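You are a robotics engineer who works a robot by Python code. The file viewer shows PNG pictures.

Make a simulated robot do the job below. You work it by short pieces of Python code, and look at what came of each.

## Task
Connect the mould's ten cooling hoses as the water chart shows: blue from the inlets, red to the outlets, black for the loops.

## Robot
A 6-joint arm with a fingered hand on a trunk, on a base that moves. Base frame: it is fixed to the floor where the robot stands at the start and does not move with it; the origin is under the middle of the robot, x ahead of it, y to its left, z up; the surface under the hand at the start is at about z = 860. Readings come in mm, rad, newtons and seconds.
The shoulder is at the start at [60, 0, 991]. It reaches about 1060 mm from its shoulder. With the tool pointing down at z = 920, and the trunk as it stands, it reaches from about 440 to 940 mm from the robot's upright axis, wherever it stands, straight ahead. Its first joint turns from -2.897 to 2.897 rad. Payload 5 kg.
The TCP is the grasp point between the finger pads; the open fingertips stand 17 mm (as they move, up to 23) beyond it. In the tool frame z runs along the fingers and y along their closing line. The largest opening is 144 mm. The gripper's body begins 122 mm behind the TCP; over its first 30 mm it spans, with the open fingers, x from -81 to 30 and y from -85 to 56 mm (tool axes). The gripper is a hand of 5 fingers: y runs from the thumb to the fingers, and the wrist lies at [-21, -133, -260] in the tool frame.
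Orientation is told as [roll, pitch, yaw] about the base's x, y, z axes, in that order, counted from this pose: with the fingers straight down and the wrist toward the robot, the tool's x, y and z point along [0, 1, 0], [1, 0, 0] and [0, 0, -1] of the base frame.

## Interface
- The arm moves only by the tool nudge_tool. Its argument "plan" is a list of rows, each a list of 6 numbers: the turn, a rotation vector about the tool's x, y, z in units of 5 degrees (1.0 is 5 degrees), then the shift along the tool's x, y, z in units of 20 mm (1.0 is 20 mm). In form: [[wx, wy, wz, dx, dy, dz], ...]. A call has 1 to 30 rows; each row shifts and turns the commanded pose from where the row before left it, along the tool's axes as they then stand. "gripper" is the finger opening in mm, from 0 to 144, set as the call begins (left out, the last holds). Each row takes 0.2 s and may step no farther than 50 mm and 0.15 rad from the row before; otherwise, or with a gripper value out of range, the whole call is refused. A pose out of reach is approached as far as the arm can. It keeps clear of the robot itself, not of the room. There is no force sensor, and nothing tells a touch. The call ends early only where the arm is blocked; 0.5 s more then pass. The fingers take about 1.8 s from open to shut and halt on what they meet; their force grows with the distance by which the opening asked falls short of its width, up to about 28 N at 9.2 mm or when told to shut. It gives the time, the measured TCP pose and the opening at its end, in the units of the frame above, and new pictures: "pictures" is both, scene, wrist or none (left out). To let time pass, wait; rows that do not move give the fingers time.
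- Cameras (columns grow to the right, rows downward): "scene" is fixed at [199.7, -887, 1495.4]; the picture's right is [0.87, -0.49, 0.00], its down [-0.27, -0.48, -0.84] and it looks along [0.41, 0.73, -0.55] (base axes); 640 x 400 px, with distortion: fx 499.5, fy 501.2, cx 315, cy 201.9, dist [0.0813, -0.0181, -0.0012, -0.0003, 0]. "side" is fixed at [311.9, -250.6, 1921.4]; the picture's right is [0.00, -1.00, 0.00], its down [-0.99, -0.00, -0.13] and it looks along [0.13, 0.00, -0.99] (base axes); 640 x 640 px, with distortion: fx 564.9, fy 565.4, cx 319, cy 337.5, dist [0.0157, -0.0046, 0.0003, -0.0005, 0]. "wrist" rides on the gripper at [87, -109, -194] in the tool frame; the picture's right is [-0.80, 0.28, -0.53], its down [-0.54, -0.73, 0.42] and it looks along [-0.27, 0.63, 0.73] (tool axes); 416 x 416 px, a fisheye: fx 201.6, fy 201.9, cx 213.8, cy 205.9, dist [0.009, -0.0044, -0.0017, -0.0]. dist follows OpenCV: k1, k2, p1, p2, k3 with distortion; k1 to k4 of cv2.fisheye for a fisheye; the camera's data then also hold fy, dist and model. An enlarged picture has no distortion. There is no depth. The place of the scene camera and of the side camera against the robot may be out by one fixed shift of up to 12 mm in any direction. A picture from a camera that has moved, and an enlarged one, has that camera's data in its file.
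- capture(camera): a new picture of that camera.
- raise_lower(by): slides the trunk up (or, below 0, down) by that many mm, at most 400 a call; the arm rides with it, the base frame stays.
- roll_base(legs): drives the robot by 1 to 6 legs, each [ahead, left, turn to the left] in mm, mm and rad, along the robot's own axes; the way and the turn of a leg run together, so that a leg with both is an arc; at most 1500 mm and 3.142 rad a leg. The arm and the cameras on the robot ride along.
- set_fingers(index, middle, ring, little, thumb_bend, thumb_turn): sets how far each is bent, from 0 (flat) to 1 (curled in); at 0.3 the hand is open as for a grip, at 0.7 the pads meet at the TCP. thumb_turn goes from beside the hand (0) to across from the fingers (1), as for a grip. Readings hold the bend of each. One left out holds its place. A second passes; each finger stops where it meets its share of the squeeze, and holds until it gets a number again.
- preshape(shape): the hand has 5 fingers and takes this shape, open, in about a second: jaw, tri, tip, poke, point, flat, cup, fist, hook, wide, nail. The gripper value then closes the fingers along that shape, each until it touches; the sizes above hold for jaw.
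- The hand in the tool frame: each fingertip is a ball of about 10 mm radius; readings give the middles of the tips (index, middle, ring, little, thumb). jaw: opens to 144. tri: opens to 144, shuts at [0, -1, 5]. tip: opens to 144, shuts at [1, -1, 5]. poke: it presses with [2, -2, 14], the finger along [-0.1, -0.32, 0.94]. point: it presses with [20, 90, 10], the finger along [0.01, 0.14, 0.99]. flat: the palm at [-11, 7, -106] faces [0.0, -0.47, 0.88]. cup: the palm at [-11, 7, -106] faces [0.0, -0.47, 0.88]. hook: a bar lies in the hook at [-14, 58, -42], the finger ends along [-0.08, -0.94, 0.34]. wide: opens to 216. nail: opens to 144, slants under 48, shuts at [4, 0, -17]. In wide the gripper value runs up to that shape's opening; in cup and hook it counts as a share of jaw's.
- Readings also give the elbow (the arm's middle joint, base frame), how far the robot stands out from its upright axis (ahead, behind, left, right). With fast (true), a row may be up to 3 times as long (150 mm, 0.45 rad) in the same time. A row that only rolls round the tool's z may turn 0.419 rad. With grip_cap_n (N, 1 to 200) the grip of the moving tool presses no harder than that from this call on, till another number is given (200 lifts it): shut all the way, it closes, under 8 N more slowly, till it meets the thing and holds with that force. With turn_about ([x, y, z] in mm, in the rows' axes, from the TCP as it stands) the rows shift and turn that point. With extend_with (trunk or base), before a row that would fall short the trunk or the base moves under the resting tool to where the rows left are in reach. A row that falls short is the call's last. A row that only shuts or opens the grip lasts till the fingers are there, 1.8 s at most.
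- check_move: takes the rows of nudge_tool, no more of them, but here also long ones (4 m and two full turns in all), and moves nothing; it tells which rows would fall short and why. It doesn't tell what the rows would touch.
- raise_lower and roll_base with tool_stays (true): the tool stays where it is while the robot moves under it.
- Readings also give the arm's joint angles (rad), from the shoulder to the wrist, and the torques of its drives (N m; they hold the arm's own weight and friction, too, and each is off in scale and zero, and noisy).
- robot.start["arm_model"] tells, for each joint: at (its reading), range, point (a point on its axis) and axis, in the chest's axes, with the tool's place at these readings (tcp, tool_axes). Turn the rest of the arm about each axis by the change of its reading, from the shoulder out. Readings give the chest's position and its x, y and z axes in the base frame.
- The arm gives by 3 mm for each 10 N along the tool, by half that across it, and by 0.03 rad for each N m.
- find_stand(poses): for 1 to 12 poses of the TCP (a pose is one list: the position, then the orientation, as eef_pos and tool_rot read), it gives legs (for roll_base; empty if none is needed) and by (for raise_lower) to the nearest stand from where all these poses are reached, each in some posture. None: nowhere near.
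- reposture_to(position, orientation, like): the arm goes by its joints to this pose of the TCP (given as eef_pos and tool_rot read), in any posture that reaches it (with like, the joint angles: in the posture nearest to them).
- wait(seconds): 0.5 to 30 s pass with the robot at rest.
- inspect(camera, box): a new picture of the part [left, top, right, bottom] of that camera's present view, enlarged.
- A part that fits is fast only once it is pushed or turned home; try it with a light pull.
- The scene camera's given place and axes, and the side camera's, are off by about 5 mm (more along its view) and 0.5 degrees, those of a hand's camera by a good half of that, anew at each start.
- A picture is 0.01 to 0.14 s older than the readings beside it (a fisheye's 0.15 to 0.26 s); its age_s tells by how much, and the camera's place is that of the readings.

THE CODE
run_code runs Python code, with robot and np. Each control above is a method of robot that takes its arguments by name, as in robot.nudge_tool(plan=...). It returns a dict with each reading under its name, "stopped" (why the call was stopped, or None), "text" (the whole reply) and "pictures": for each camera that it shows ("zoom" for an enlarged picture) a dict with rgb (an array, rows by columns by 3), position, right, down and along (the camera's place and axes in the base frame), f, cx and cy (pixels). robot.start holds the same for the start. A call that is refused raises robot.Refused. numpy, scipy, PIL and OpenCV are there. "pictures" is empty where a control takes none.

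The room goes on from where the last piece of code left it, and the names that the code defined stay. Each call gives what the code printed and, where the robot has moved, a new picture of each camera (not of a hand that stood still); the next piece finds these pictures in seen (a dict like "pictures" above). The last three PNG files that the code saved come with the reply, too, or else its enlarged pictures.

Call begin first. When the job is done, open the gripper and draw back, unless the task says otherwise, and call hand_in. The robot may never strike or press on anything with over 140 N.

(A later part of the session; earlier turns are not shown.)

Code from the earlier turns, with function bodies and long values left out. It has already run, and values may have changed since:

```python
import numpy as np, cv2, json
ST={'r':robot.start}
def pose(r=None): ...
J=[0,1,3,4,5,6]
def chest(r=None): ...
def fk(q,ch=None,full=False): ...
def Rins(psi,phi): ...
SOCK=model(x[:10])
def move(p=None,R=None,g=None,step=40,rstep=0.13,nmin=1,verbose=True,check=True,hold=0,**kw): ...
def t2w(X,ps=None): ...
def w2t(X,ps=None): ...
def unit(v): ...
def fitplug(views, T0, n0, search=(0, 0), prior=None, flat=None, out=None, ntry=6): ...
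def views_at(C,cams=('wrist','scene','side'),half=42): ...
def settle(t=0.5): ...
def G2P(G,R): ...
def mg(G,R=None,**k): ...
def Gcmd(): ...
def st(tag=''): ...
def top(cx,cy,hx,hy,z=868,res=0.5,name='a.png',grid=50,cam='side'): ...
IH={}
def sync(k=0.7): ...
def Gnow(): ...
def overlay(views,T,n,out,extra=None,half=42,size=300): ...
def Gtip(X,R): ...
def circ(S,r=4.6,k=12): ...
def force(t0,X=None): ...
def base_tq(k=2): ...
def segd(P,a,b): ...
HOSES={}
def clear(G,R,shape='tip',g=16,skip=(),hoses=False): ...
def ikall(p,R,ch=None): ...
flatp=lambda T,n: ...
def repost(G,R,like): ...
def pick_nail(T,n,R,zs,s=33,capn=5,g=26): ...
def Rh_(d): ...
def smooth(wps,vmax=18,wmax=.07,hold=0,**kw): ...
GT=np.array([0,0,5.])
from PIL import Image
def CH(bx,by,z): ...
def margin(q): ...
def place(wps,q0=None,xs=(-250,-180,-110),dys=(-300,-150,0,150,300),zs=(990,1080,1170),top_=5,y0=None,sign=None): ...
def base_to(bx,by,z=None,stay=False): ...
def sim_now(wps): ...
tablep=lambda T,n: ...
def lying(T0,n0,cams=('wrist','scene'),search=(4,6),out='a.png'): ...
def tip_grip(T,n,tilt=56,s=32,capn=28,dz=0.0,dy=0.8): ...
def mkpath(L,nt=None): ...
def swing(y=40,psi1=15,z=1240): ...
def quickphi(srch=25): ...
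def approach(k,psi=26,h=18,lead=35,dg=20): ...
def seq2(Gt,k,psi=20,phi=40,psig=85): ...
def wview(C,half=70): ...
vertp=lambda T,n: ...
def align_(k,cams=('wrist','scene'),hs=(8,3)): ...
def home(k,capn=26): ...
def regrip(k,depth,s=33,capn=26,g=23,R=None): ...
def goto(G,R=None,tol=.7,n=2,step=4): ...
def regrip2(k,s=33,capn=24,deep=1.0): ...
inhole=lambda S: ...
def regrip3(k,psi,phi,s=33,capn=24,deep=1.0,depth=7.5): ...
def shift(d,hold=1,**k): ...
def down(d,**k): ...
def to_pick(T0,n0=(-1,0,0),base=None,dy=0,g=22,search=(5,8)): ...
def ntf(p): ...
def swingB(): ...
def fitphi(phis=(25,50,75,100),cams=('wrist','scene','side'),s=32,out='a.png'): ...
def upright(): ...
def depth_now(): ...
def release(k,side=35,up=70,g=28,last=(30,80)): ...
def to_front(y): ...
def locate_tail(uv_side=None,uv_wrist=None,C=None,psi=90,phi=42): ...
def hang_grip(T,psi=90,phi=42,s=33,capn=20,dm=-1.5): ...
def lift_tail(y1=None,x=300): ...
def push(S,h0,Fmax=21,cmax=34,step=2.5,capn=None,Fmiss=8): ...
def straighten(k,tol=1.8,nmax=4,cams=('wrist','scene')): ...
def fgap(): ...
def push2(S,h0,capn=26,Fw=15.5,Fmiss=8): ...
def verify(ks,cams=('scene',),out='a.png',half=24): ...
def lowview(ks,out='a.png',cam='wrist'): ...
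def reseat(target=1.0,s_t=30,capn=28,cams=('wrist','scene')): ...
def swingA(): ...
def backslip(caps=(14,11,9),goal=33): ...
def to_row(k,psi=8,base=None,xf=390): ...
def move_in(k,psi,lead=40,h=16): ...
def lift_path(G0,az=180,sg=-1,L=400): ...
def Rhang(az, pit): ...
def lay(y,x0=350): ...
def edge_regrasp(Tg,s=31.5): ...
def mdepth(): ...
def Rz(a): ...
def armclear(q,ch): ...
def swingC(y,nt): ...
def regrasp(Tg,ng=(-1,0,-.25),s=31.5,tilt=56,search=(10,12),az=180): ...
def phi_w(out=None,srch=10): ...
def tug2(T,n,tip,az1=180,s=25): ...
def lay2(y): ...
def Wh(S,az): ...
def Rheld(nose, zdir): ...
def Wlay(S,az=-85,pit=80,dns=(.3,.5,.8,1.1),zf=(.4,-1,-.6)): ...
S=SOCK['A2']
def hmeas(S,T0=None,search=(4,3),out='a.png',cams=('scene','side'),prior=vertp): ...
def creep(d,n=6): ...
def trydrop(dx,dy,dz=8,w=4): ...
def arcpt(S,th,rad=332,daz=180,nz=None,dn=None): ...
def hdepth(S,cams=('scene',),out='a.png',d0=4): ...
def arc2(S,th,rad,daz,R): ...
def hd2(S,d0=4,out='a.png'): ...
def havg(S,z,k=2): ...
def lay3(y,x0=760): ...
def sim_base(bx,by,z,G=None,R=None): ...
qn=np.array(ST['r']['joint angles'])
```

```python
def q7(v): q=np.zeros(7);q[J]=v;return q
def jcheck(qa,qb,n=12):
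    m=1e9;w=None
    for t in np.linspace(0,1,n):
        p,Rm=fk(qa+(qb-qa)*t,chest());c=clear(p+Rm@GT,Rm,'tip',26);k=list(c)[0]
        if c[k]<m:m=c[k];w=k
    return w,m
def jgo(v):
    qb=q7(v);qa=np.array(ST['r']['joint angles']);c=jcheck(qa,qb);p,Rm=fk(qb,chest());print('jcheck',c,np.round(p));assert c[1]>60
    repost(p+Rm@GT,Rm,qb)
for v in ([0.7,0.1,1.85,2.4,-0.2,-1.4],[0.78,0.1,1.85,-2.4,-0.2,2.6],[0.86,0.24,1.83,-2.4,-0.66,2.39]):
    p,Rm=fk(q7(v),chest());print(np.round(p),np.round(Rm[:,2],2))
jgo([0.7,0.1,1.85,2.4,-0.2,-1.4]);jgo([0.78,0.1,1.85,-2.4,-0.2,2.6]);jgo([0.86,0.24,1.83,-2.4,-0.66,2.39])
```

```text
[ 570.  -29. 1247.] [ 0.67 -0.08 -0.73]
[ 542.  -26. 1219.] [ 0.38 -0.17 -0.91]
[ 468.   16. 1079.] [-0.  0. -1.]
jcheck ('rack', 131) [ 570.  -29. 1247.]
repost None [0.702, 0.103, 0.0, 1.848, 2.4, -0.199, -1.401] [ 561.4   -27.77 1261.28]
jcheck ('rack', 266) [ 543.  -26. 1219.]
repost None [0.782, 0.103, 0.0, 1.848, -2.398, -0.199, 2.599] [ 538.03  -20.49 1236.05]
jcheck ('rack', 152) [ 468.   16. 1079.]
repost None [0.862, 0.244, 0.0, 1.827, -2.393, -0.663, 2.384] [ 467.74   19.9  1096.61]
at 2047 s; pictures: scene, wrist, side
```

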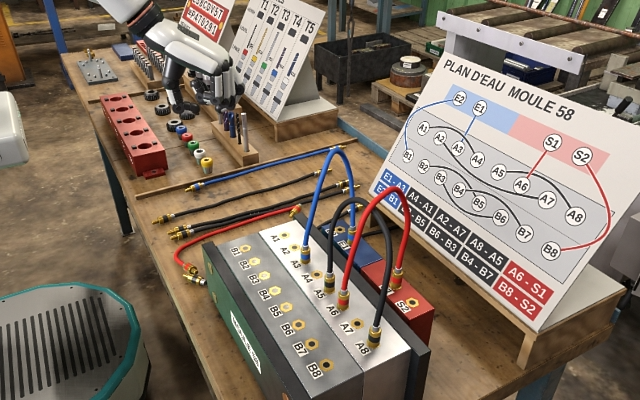

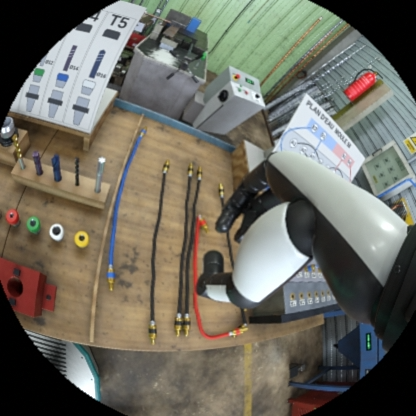

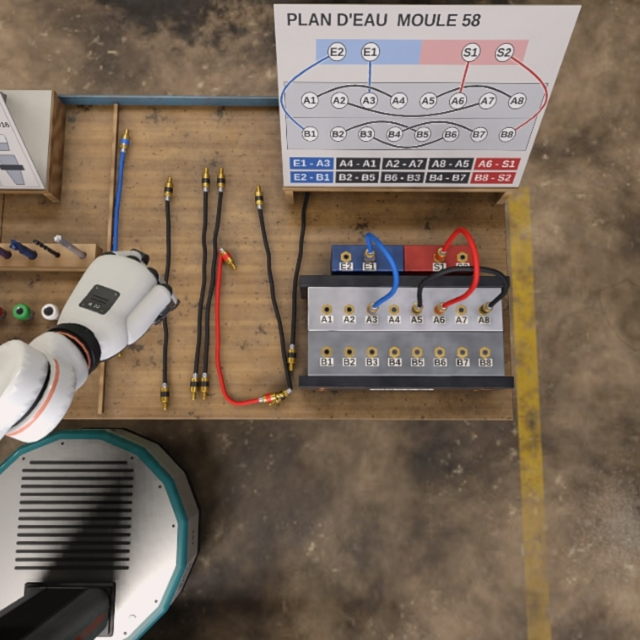

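```python
W=[([560,20,1100],Rins(35,0))];assert sim_now(W);smooth(W,vmax=30,wmax=.1)
assert sim_base(-50,-20,1140);base_to(-50,-20,1140,True)
W=[([690,30,980],Rhang(0,0)),([706,30,905],Rhang(0,0))];assert sim_now(W+[([706,30,865],Rhang(0,0))]);print([clear(*w,'tip',24) for w in W])
smooth(W,vmax=25,wmax=.1,gripper=22);settle();sync();print(armclear(np.array(ST['r']['joint angles']),chest()))
T,n=lying([766,27,868],[1,-.06,0],cams=('wrist','scene','side'))
```

```text
sim margin 0.59 s6 0.81 [ 0.83  0.74  1.07 -2.02 -1.55  1.98]
base sim margin 0.50 s6 0.84 [ 0.12  0.1   1.93 -2.27 -0.84  2.21]
base [-50.3, -26.0, -0.004] None [0.122, 0.129, 0.0, 1.963, -2.236, -0.773, 2.126]
chest [-50.7, -22.1, 1141.2] G [ 560.86   15.64 1100.4 ] q [ 0.12  0.1   1.93 -2.27 -0.84  2.21]
sim margin 0.51 s6 0.96 [ 0.11  1.15  0.86 -2.02 -1.53  1.66]
[{'rack': 75, 'table': 86, 'chart': 111}, {'table': 10, 'rack': 66, 'chart': 72}]
('stand', 135)
lying [767.1   31.18 868.37] [ 1.   -0.02  0.  ] ([0.24, 0.14, 0.06], [0.0, 0.0, 0.0])
at 2067 s; pictures: scene, wrist, side, a.png
```

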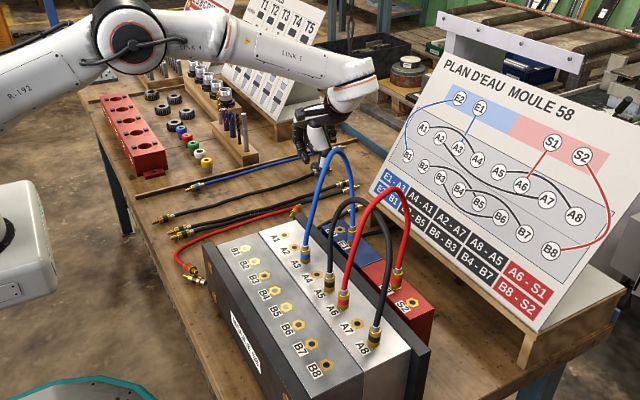

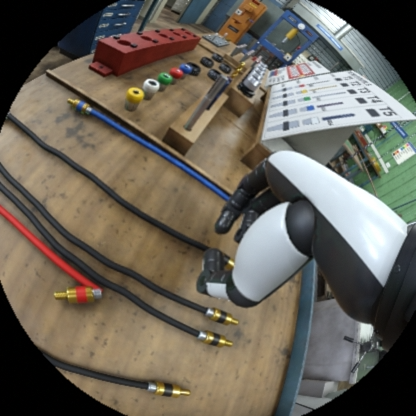

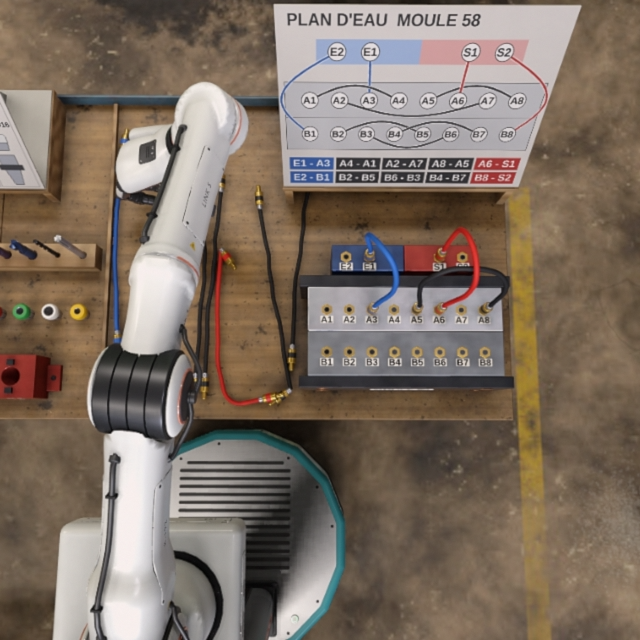

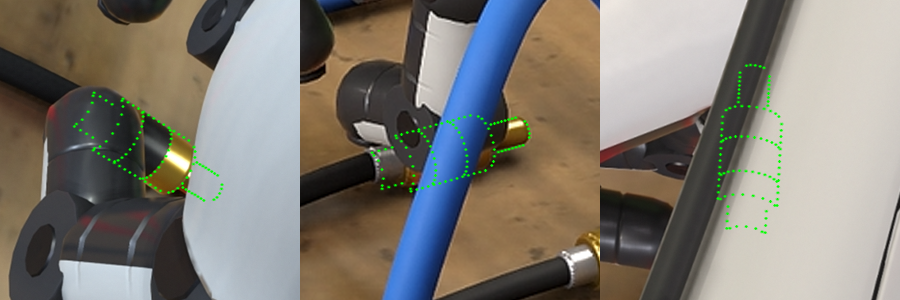

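```python
pick_nail(np.array([767,29.6,868.]),unit([1,-.01,0]),Rhang(0,0),860,s=59,capn=12,g=22);print(fgap(),ST['r']['fingertips'])
smooth([([700,30,935],None)],vmax=6,wmax=.04);settle(1.5);st();print(fgap())
V=views_at(Gnow()+[10,0,-15],('wrist','scene'),half=50)
Image.fromarray(np.hstack([cv2.resize(p['rgb'],(int(450*p['rgb'].shape[1]/p['rgb'].shape[0]),450)) for p in V])).save('a.png')
```

```text
down 8.5 [708.88  32.12 871.61] [-0.03  1.96  5.02]
closed w 1.8 lifted w 0.6
22.587828580897277 [[6.4, 9.9, -15.8], [-11.8, -3.0, -82.2], [-35.3, -5.7, -93.3], [-52.1, -7.9, -99.7], [4.5, -12.5, -18.0]]
 G [699.4   30.08 933.31] cmd [700.  30. 935.] w 1.5 f [  4.9  11.7 -14.8] [  3.  -13.8 -17.4] tq [  1.68 -34.54 -15.71   1.98   0.5   -0.35]
25.702529058440923
at 2079 s; pictures: scene, wrist, side, a.png
```

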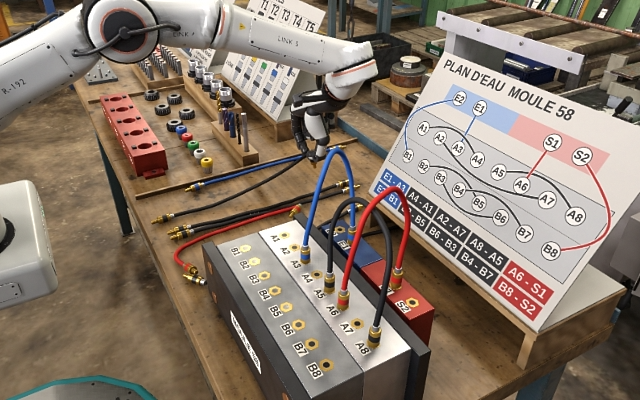

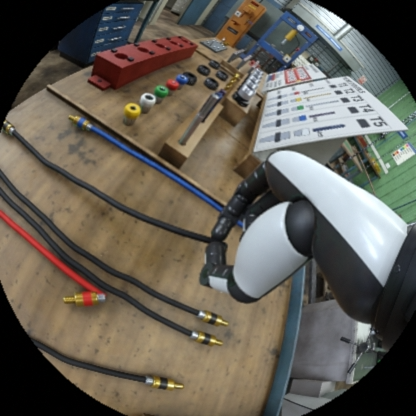

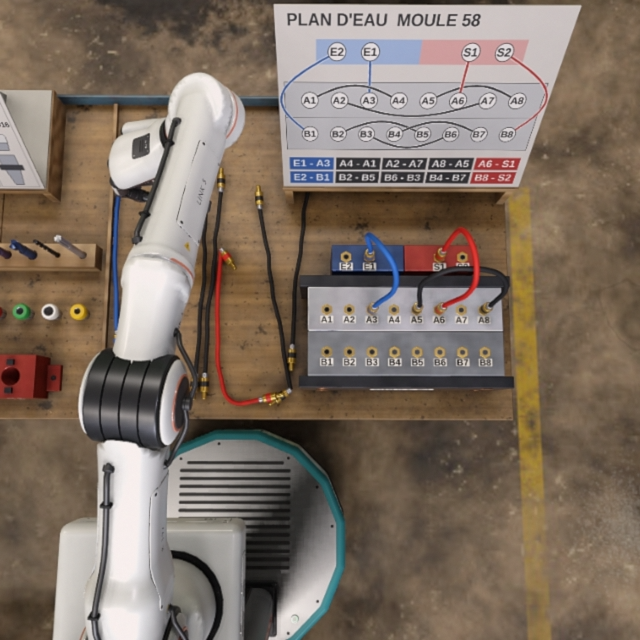

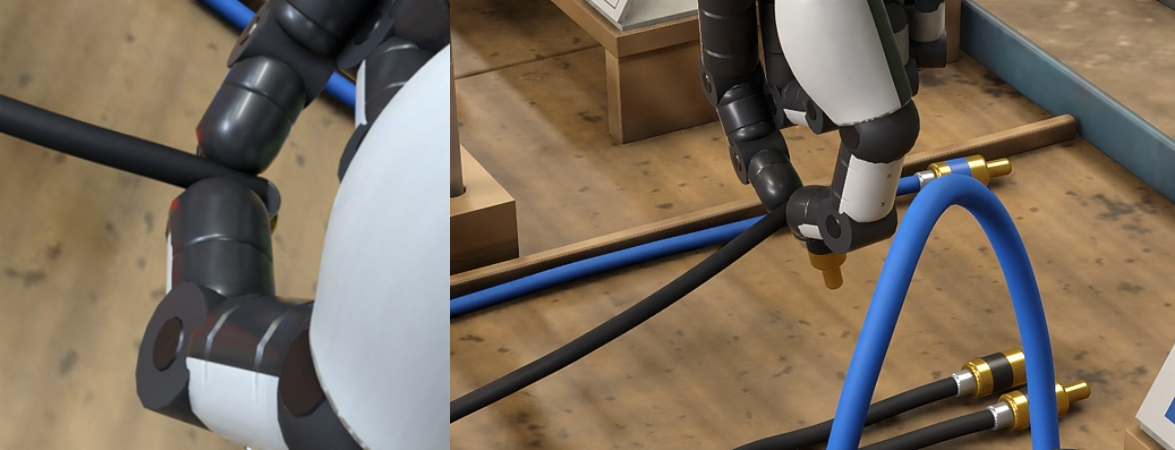

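```python
W=[([670,20,1000],Rins(88,0)),([590,-130,1075],Rins(55,0)),([500,-235,1080],Rins(25,0))];assert sim_now(W);print([clear(*w,'tip',16) for w in W])
smooth(W,vmax=10,wmax=.04);settle(3);st();print(fgap())
def show(C,cams=('wrist','scene','side'),half=45,out='a.png',h=420):
    V=views_at(np.array(C,float),cams,half=half);ims=[]
    for p in V:
        im=p['rgb'];H,W_=im.shape[:2];m=min(H,W_);im=im[(H-m)//2:(H+m)//2,(W_-m)//2:(W_+m)//2];ims.append(cv2.resize(im,(h,h),interpolation=cv2.INTER_CUBIC))
    Image.fromarray(np.hstack(ims)).save(out);return V
V=show(Gnow()+[0,-8,-20])
```

```text
sim margin 0.56 s6 1.05 [ 0.65  0.16  1.9  -2.11 -1.05  1.9 ]
[{'rack': 93, 'table': 106, 'chart': 133}, {'mould': 107, 'chart': 135, 'manifold': 145}, {'mould': 74, 'manifold': 94, 'A3': 98}]
 G [ 499.25 -235.94 1077.39] cmd [ 500. -235. 1080.] w 1.1 f [  4.9  11.7 -14.8] [  3.  -13.8 -17.4] tq [  2.02 -20.59 -16.23   1.67   0.87  -0.34]
25.702529058440923
at 2093 s; pictures: scene, wrist, side, a.png
```

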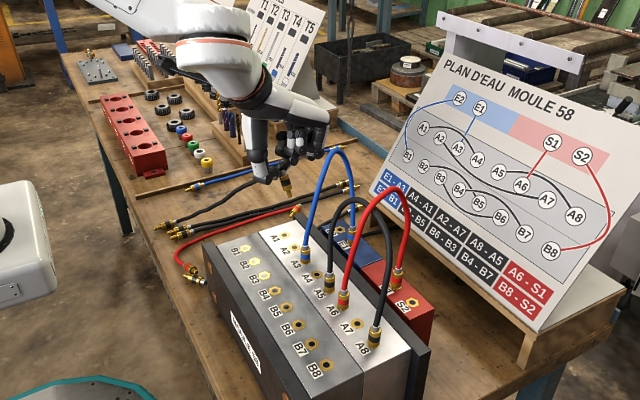

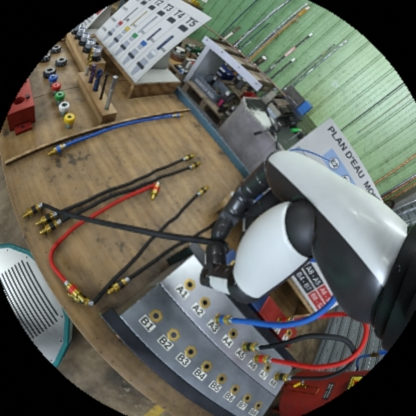

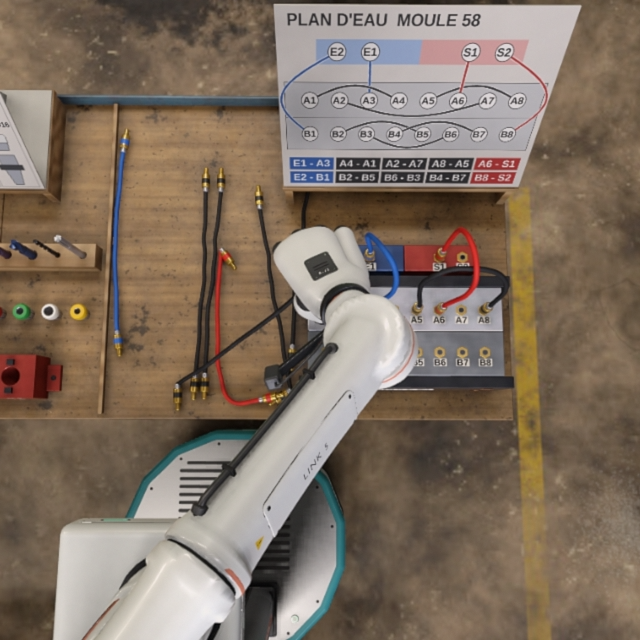

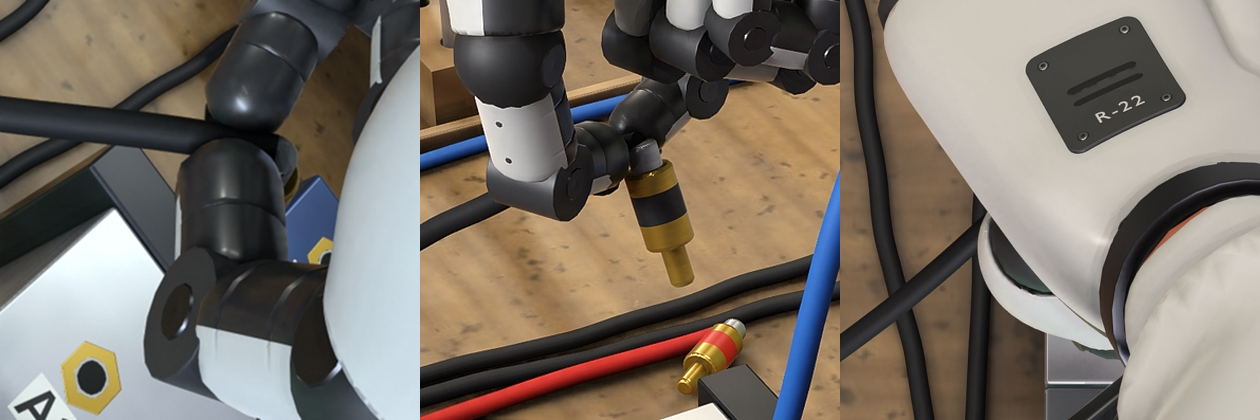

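```python
pm,Rm=pose();Pv=t2w(np.array([-7,-1,-14.]));print(Pv)
V=views_at(Pv+[0,0,-22],('scene',),half=40);v=unit(Pv-V[0]['position'])
pri=lambda T,n:0.05*((T-48*n-Pv)@v)**2
T,n,sc=fitplug(V,Pv+48*unit([.15,-.15,-1]),unit([.15,-.15,-1]),search=(5,12),ntry=5,prior=pri,out='a.png')
print(T,n,sc,'tool n',n@Rm,'swivel',w2t(T-48*n))
```

```text
[ 503.93 -245.85 1075.31]
[ 509.66 -259.62 1035.39] [ 0.12 -0.35 -0.93] [0.57] tool n [-0.36 -0.04  0.93] swivel [ -4.33   0.39 -18.7 ]
at 2093 s; pictures: a.png
```

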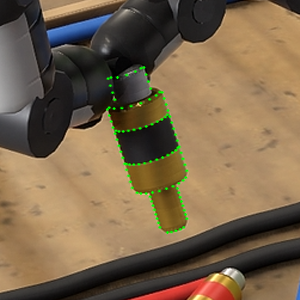

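```python
IH['T']=w2t(T);IH['n']=n@Rm
print({k:(v.shape) for k,v in HOSES.items()})
def archpts(a,b,h=185,bulge=(0,0),n=40):
    t=np.linspace(0,1,n)[:,None];A=SOCK[a]+[0,0,34];B=SOCK[b]+[0,0,34];H=np.array([bulge[0],bulge[1],(h-34)*4/3])
    return (1-t)**3*A+3*t*(1-t)**2*(A+H)+3*t*t*(1-t)*(B+H)+t**3*B
HB=archpts('A3','E1',190,(0,-15))
def nail_spheres():
    L=[]
    def chain(pts):
        for (a,ra),(b,rb) in zip(pts[:-1],pts[1:]):
            k=max(1,int(np.linalg.norm(np.array(a)-b)/8))
            for t in np.linspace(0,1,k,endpoint=False): L.append(np.r_[np.array(a)*(1-t)+np.array(b)*t,ra*(1-t)+rb*t])
        L.append(np.r_[pts[-1][0],pts[-1][1]])
    chain([((3,-13,-17),10.5),((2,-40,-22),13),((0,-50,-65),15),((2,-55,-105),21),((0,-60,-135),25)])
    chain([((5,12,-15),9.5),((7,31,-28),11),((10,50,-52),12),((15,55,-95),14)])
    chain([((-12,-3,-82),10),((-17,5,-58),11),((-20,38,-50),12),((-14,55,-98),14)])
    chain([((-35,-6,-93),10),((-38,0,-66),11),((-43,32,-55),12),((-40,48,-103),14)]);chain([((-52,-8,-100),9),((-53,-8,-76),10),((-62,18,-67),11),((-63,35,-112),14)])
    for c in [(10,25,-120),(-22,25,-125),(-55,15,-130),(5,-10,-145),(-25,-10,-150),(-55,-15,-150)]:L.append(np.r_[c,25])
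    chain([((-21,-50,-165),36),((-21,-90,-205),42),((-21,-133,-260),55)]);chain([((87,-109,-196),20),((50,-105,-205),13),((10,-100,-215),13)])
    return np.array(L,float)
NS=nail_spheres();SC=np.array([199.7,-887,1495.4])
for psi in range(-100,101,20):
    R=Rins(psi,-22);p=S+[0,0,-10]-R@IH['T'];P=NS[:,:3]@R.T+p
    d=np.linalg.norm(P[:,None]-HB[None],axis=2)-NS[:,3:4]-4;i,j=np.unravel_index(d.argmin(),d.shape)
    occ=[(segd(P,S+[0,0,h],SC)-NS[:,3]).min() for h in (0,15,30)]
    print(psi,'blue %.0f at h %.0f'%(d.min(),HB[j,2]-971),'view',np.round(occ))
```

```text
{}
-100 blue -9 at h 50 view [11.  4.  3.]
-80 blue -5 at h 65 view [  5.  -5. -10.]
-60 blue -8 at h 136 view [ -6. -11.  -9.]
-40 blue -19 at h 136 view [-8. -4. -8.]
-20 blue -15 at h 136 view [ 4. -6. -7.]
0 blue -8 at h 136 view [20. 13.  5.]
20 blue -16 at h 153 view [19. 11.  3.]
40 blue -18 at h 161 view [10.  3. -3.]
60 blue -16 at h 126 view [ -1.  -9. -11.]
80 blue -24 at h 173 view [-1. -8. -7.]
100 blue -28 at h 167 view [ 9. -1. -9.]
at 2093 s; pictures: none, as the robot has not moved
```

```python
move(g=0,verbose=False,hold=3,grip_cap_n=22);print(fgap())
Rf=Rins(8,-25);nt=ntf(-25);IH['T']=w2t(T-48*n)+48*nt;IH['n']=nt
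W=[(Gtip([490,-240,995],Rf),Rf)];assert sim_now(W+[(Gtip(S+[0,0,-15],Rf),Rf)]);smooth(W,vmax=6,wmax=.03);settle(3)
def smeas(S,out='a.png',search=(3,8),hole=False):
    pm,Rm=pose();Pv=t2w(IH['T']-48*IH['n']);V=views_at(Pv+[0,0,-24],('scene',),half=40);v=unit(Pv-V[0]['position']);zs=Pv[2]
    pri=(lambda T,n:0.05*((T-48*n)[2]-zs)**2) if not hole else (lambda T,n:0.3*np.sum((T-(T[2]-S[2]+2)/n[2]*n-S)[:2]**2))
    T0=Pv+[0,0,-48] if not hole else np.r_[S[:2],zs-48]
    T,n,sc=fitplug(V,T0,[0,0,-1],search=search,ntry=4,prior=pri);overlay(V,T,n,out,circ(S))
    print('tip-S',np.round(T-S,1),'top leans',np.round(-n[:2],3),sc,'swivel tool',np.round(w2t(T-48*n),1),'phi %.1f'%np.degrees(np.arctan2((n@Rm)[0],(n@Rm)[2])),'gap %.1f'%fgap());return T,n
T,n=smeas(S)
```

```text
24.02436263462571
sim margin 0.62 s6 1.11 [ 0.86  0.5   1.71 -1.89 -1.27  2.14]
tip-S [ 0.4 67.7 22.1] top leans [0.02 0.08] [0.57] swivel tool [ -3.5   1.3 -18.3] phi -28.8 gap 24.0
at 2101 s; pictures: scene, wrist, side, a.png
```

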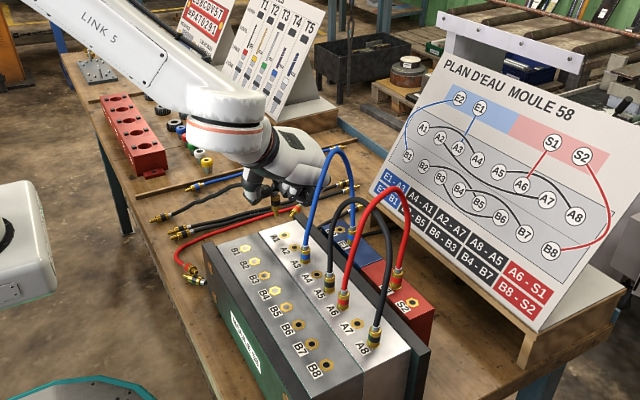

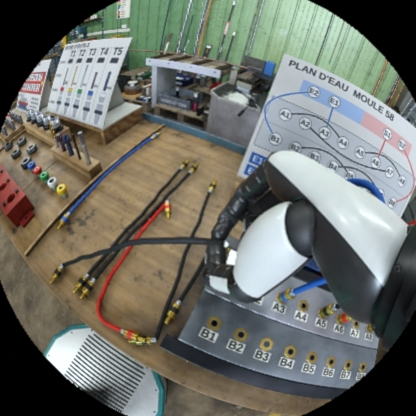

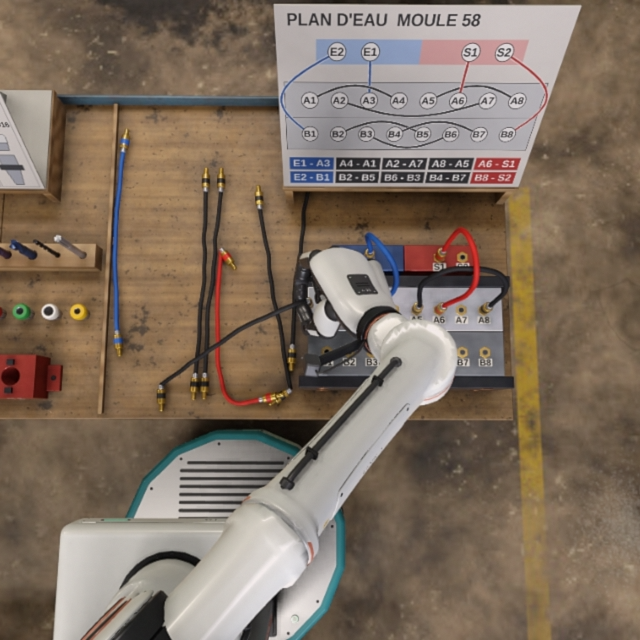

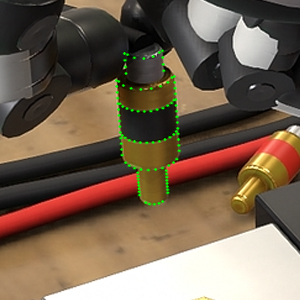

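```python
IH['T']=w2t(T-48*n)+48*nt
smooth([(Gcmd()+(S+[0,0,7]-(T-48*n+[0,0,-48])),None)],vmax=5,wmax=.03);settle(3);T,n=smeas(S);st()
```

```text
tip-S [ 0.1 -4.8  7. ] top leans [0.01 0.11] [0.69] swivel tool [ -4.5   1.  -18.7] phi -31.0 gap 22.7
 G [ 486.01 -301.77 1028.  ] cmd [ 487.28 -303.22 1030.08] w 0.2 f [  5.5   9.5 -15.8] [  3.1 -13.  -17.7] tq [  4.01 -26.57 -16.92   2.11   1.02  -0.54]
at 2108 s; pictures: scene, wrist, side, a.png
```

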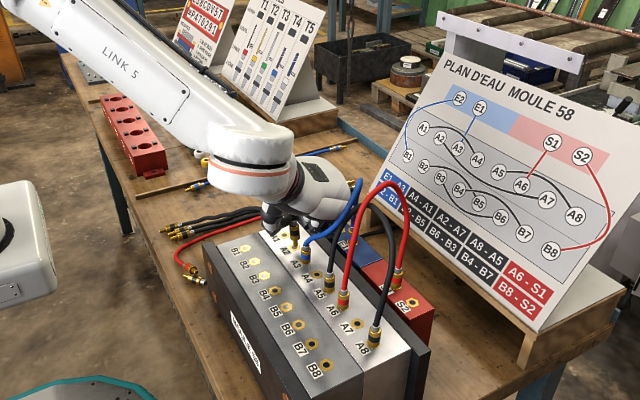

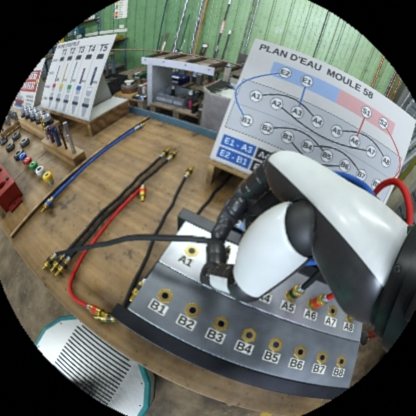

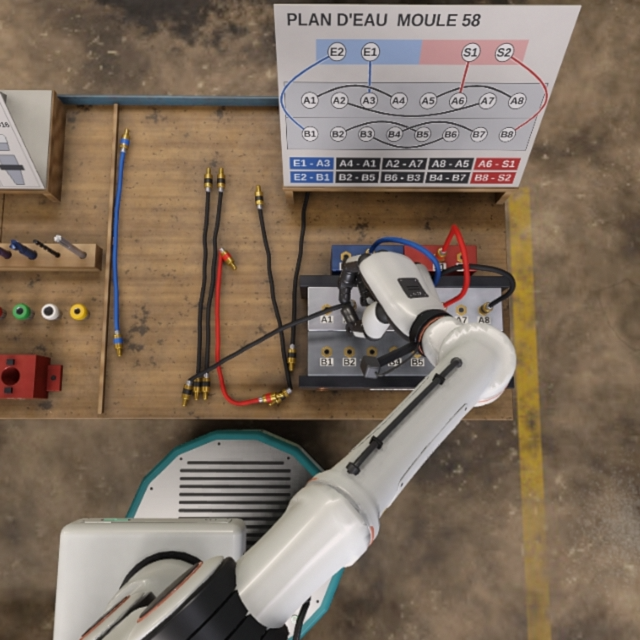

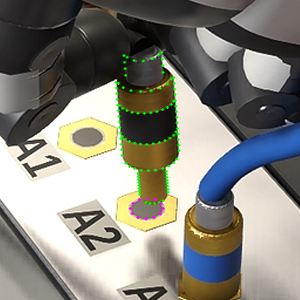

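```python
creep([-0.1,4.6,-3],n=5);settle(1);T,n=smeas(S)
creep([-(T-S)[0],-(T-S)[1],-(T-S)[2]-3.5],n=5);settle(1);T,n=smeas(S,hole=True,out='b.png')
```

```text
tip-S [-0.1 -1.6  6.5] top leans [0.01 0.12] [0.69] swivel tool [ -3.4   0.9 -18.2] phi -31.4 gap 22.7
tip-S [ 0.3 -0.1 -1.5] top leans [0.01 0.09] [0.56] swivel tool [ -4.1   2.3 -19. ] phi -29.3 gap 22.7
at 2113 s; pictures: scene, wrist, side, a.png, b.png
```

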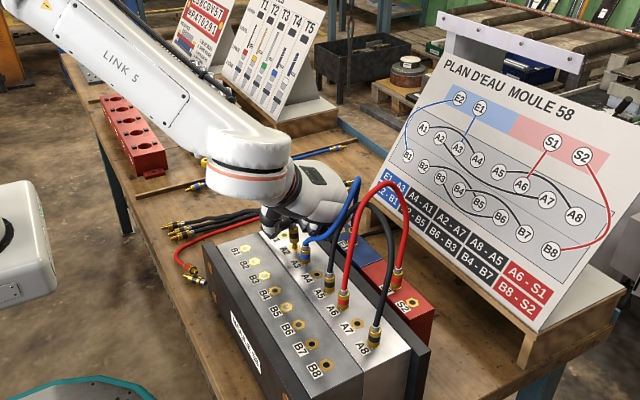

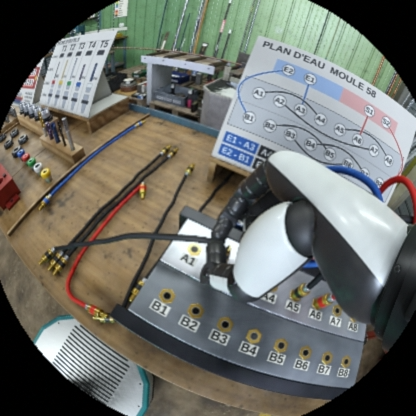

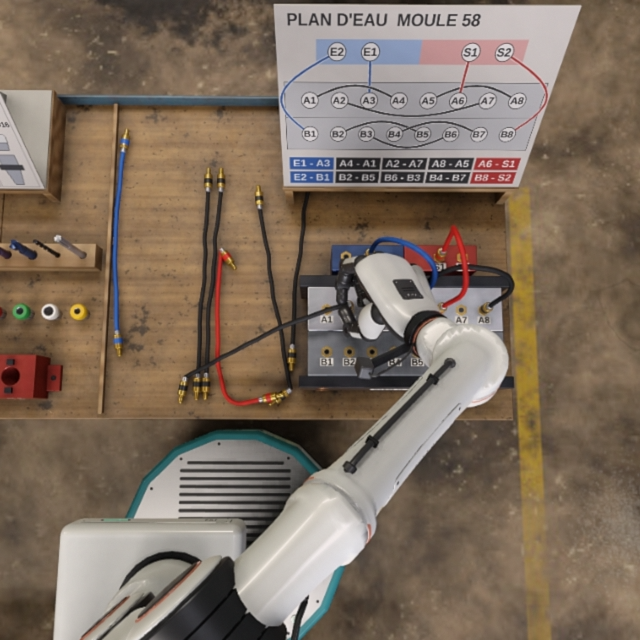

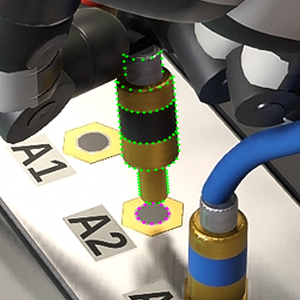

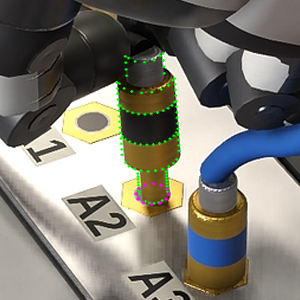

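```python
t0=base_tq()
for d in ([0,-1.5,-2.5],[0,-1.5,-2.5],[0,-1,-2.5]):
    creep(d,n=3);settle(.5);F=force(t0);print('F',np.round(F,1),'G',np.round(Gnow(),1));T,n=smeas(S,hole=True,out='b.png')
```

```text
F [-0.1  1.2  3.5] G [ 485.8 -298.9 1017.7]
tip-S [ 0.3 -0.1 -1.7] top leans [0.02 0.08] [0.53] swivel tool [ -3.1   2.1 -19.7] phi -28.3 gap 22.8
F [-0.1  1.8  5.6] G [ 486.6 -299.5 1017.1]
tip-S [ 0.2 -0.1 -1. ] top leans [0.02 0.01] [0.49] swivel tool [ -4.5   0.9 -22.2] phi -24.6 gap 23.0
F [-0.3  2.4  8.2] G [ 486.1 -302.2 1015.8]
tip-S [ 0.   0.  -1.8] top leans [0.05 0.01] [0.49] swivel tool [ -2.1   2.7 -22.2] phi -24.3 gap 22.2
at 2118 s; pictures: scene, wrist, side, b.png
```

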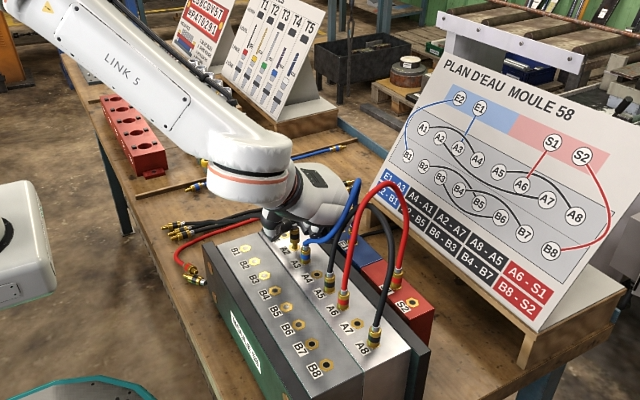

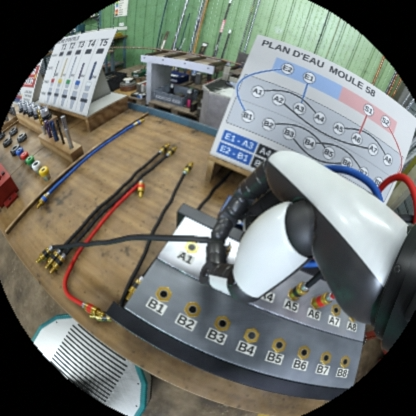

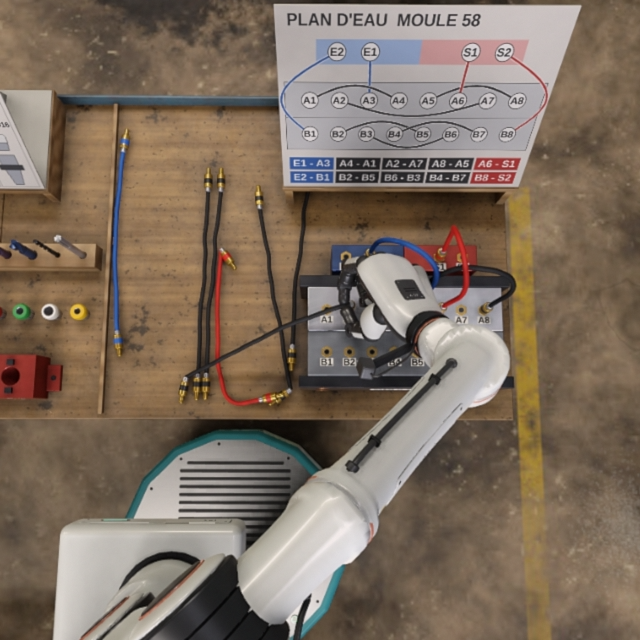

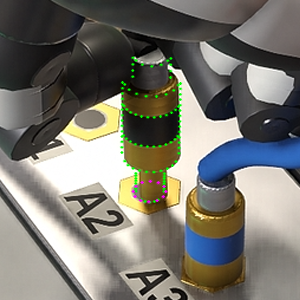

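```python
V=show(S+[0,0,22],cams=('scene',),half=30,h=800)
```

```text
at 2118 s; pictures: a.png
```

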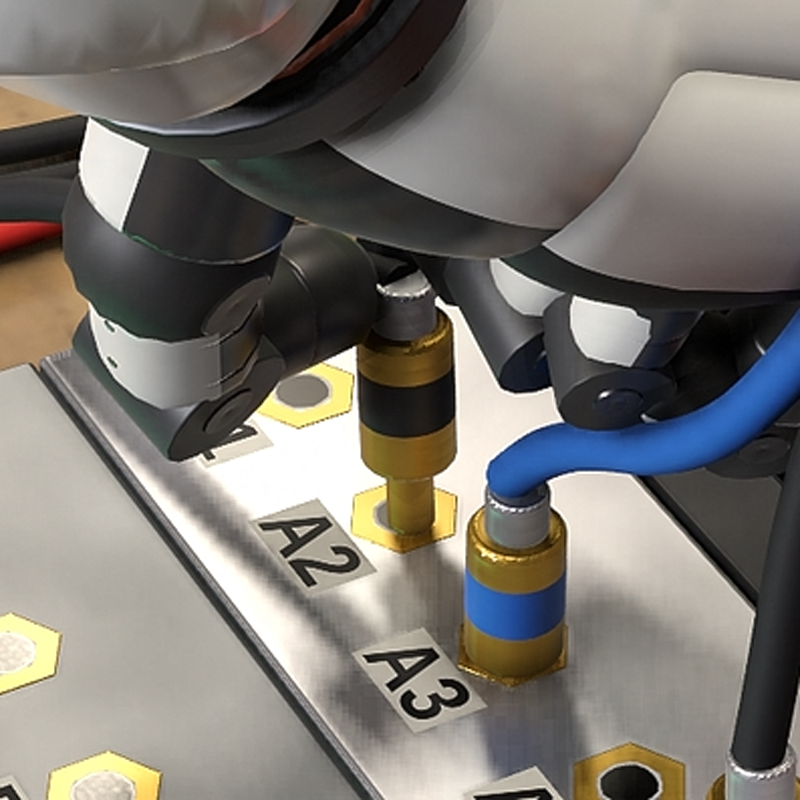

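```python
creep([0,3,14],n=5);settle(.5)
Pv=t2w(np.array([-4,1,-18.5]));R2=Rins(30,-10);G2=Pv+[0,12,6]-R2@np.array([-4,1,-18.5])+R2@GT
W=[(G2,R2)];assert sim_now(W);smooth(W,vmax=5,wmax=.03);settle(2)
IH['T']=np.array([-4,1,-18.5])+48*IH['n'];T,n=smeas(S,search=(4,14));V=show(S+[0,0,40],cams=('scene',),half=45,h=600,out='b.png')
```

```text
sim margin 0.83 s6 1.30 [ 0.78  0.43  1.7  -2.02 -1.32  1.89]
tip-S [8.3 7.  8.4] top leans [-0.11  0.29] [0.65] swivel tool [ -2.4   5.3 -18.2] phi -27.8 gap 22.9
at 2126 s; pictures: scene, wrist, side, a.png, b.png
```

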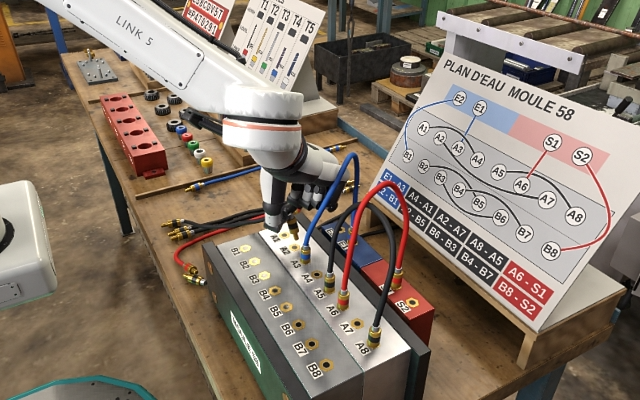

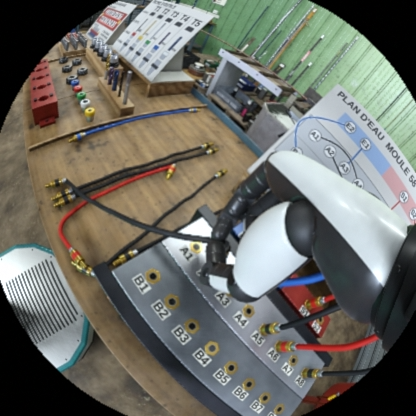

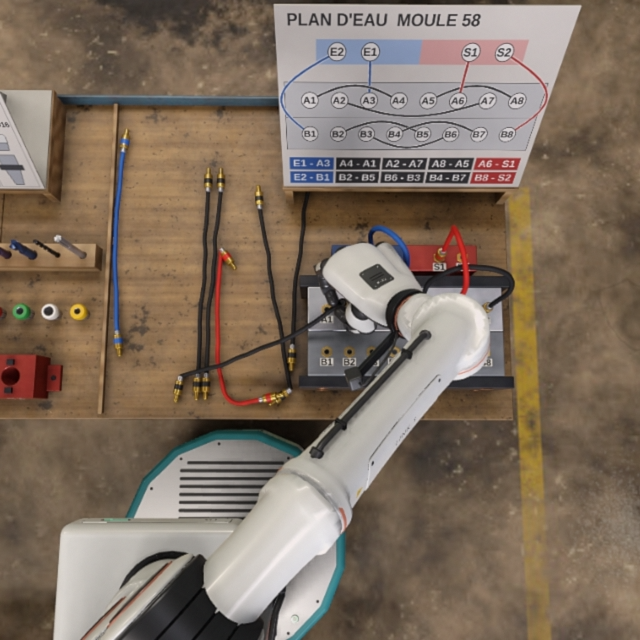

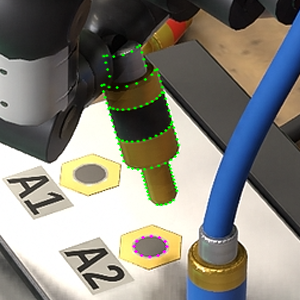

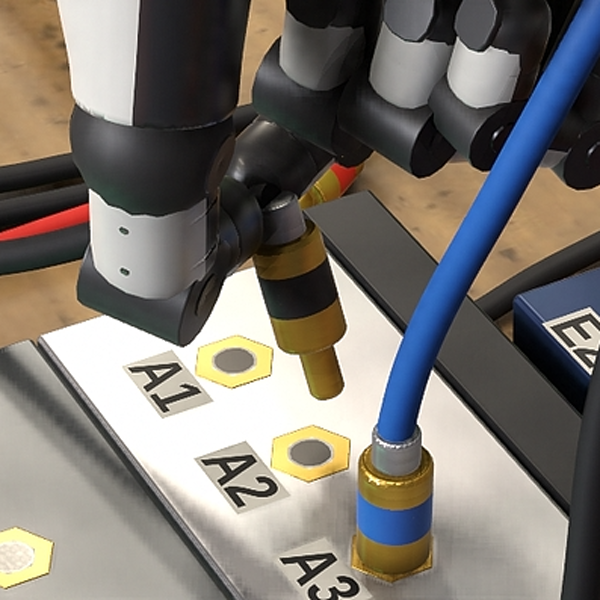

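```python
SW=np.array([-4,1,-21.])
def smeas(S,out='a.png',search=(3,8),mode='hand',T0=None,n0=None,zt=0):
    pm,Rm=pose();Pv=t2w(SW);n0=Rm@IH['n'] if n0 is None else unit(n0);V=views_at(Pv+24*n0,('scene',),half=40)
    if mode=='hand': pri=lambda T,n:0.05*(((T-48*n-Pv)@Rm[:,1])**2+0.3*np.sum((T-48*n-Pv)**2))
    elif mode=='hole': pri=lambda T,n:0.3*np.sum((T-(T[2]-S[2]+2)/n[2]*n-S)[:2]**2)
    else: pri=lambda T,n:0.5*(T[2]-S[2]-zt)**2
    T0=Pv+48*n0 if T0 is None else T0
    T,n,sc=fitplug(V,T0,n0,search=search,ntry=4,prior=pri);overlay(V,T,n,out,circ(S));IH['n']=n@Rm;IH['T']=w2t(T);IH['sc']=sc
    print('tip-S',np.round(T-S,1),'top leans',np.round(-n[:2],3),sc,'swivel tool',np.round(w2t(T-48*n),1),'phi %.1f'%np.degrees(np.arctan2((n@Rm)[0],(n@Rm)[2])),'gap %.1f'%fgap());return T,n
T,n=smeas(S)
creep(S+[0,0,3.5]-T,n=6);settle(1);T,n=smeas(S)
```

```text
tip-S [ 6.7  3.6 11.5] top leans [-0.12  0.27] [0.65] swivel tool [ -4.4   1.3 -21.9] phi -27.1 gap 22.9
tip-S [-1.2  0.3  1.8] top leans [-0.1   0.26] [0.64] swivel tool [ -4.2   0.8 -20. ] phi -25.8 gap 23.7
at 2129 s; pictures: scene, wrist, side, a.png
```

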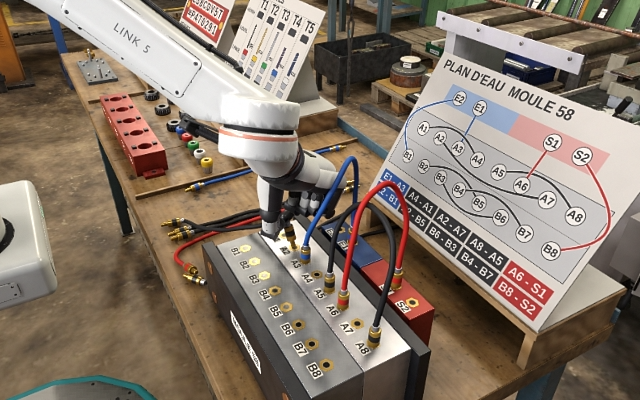

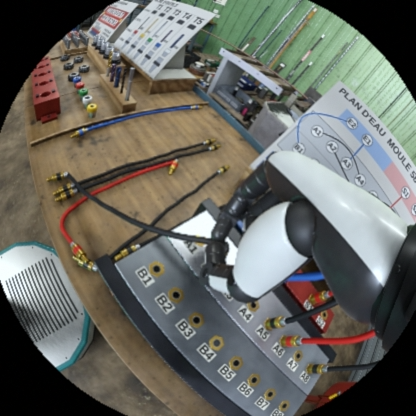

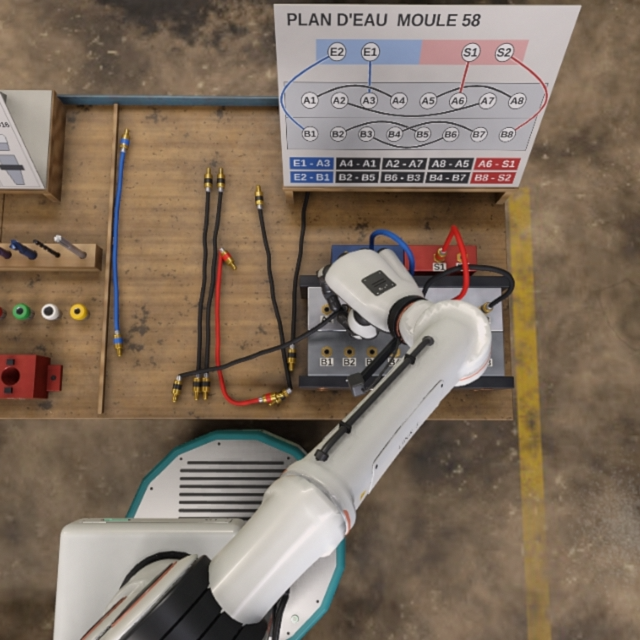

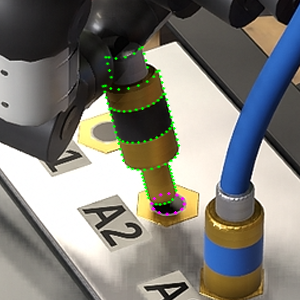

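```python
t0=base_tq();creep([1.5,0.2,-1.5],n=3);creep([0,0,-4.5],n=4);settle(.5);print(force(t0))
T,n=smeas(S,mode='hole');V=show(S+[0,0,22],cams=('scene',),half=30,h=600,out='b.png')
```

```text
[-0.09  0.32  2.41]
tip-S [-0.   0.1 -1.9] top leans [-0.1   0.24] [0.63] swivel tool [ -4.1  -0.7 -21.1] phi -25.2 gap 24.8
at 2132 s; pictures: scene, wrist, side, a.png, b.png
```

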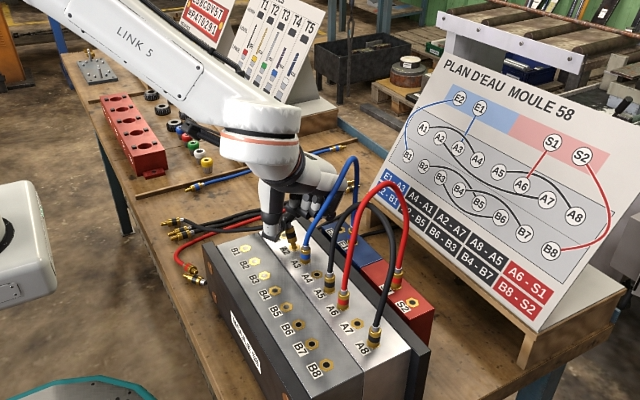

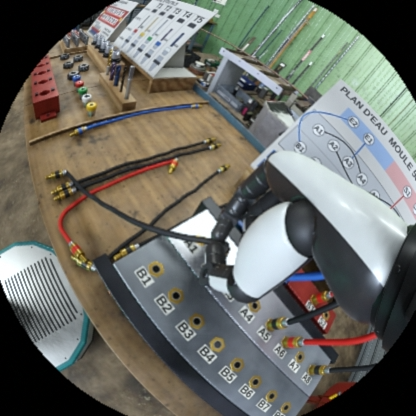

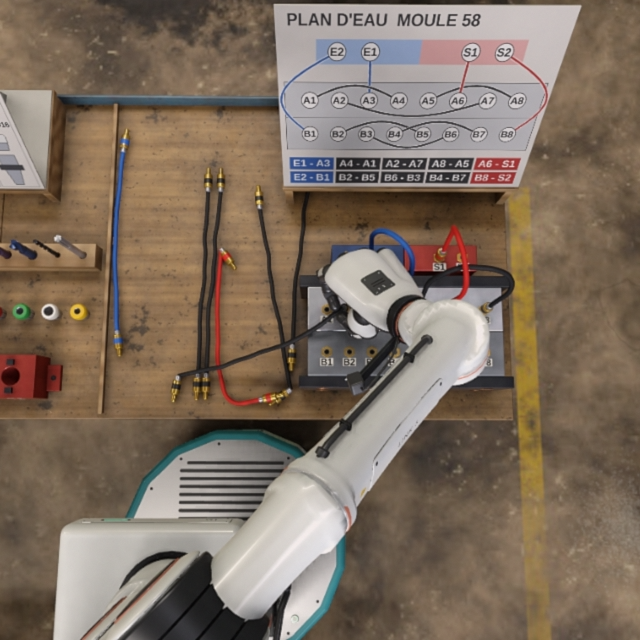

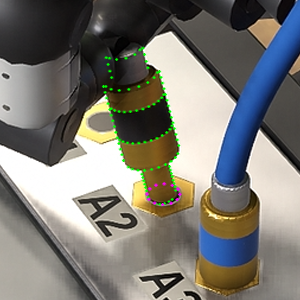

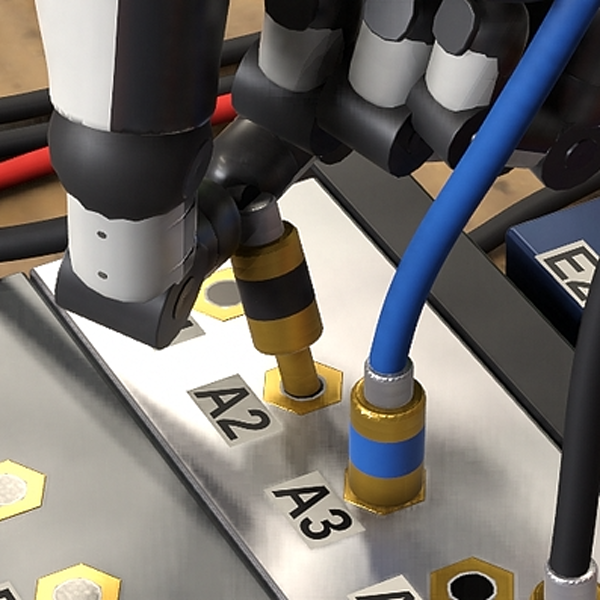

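```python
for i in range(3):
    k=1/(3-i);creep([n[0]*46*k,n[1]*46*k,-1.3],n=4);settle(.5);print('F',np.round(force(t0),1),'G',np.round(Gnow(),1));T,n=smeas(S,mode='hole',search=(3,8))
V=show(S+[0,0,22],cams=('scene',),half=30,h=600,out='b.png')
```

```text
F [-0.5  1.5  1.9] G [ 480.4 -294.3 1012.2]
tip-S [-0.  -0.  -2.3] top leans [-0.08  0.15] [0.62] swivel tool [ -5.2  -1.2 -22.3] phi -20.0 gap 23.0
F [-0.2  0.9  4. ] G [ 480.5 -292.5 1012.3]
tip-S [-0.  -0.1 -2.4] top leans [-0.04  0.17] [0.62] swivel tool [ -2.8  -0.2 -22.8] phi -19.4 gap 21.2
F [-1.   3.2  4.4] G [ 481.  -300.3 1012.1]
tip-S [-0.  -0.2 -5.4] top leans [0.02 0.04] [0.59] swivel tool [ -2.8   2.5 -20.6] phi -11.5 gap 21.2
at 2137 s; pictures: scene, wrist, side, a.png, b.png
```

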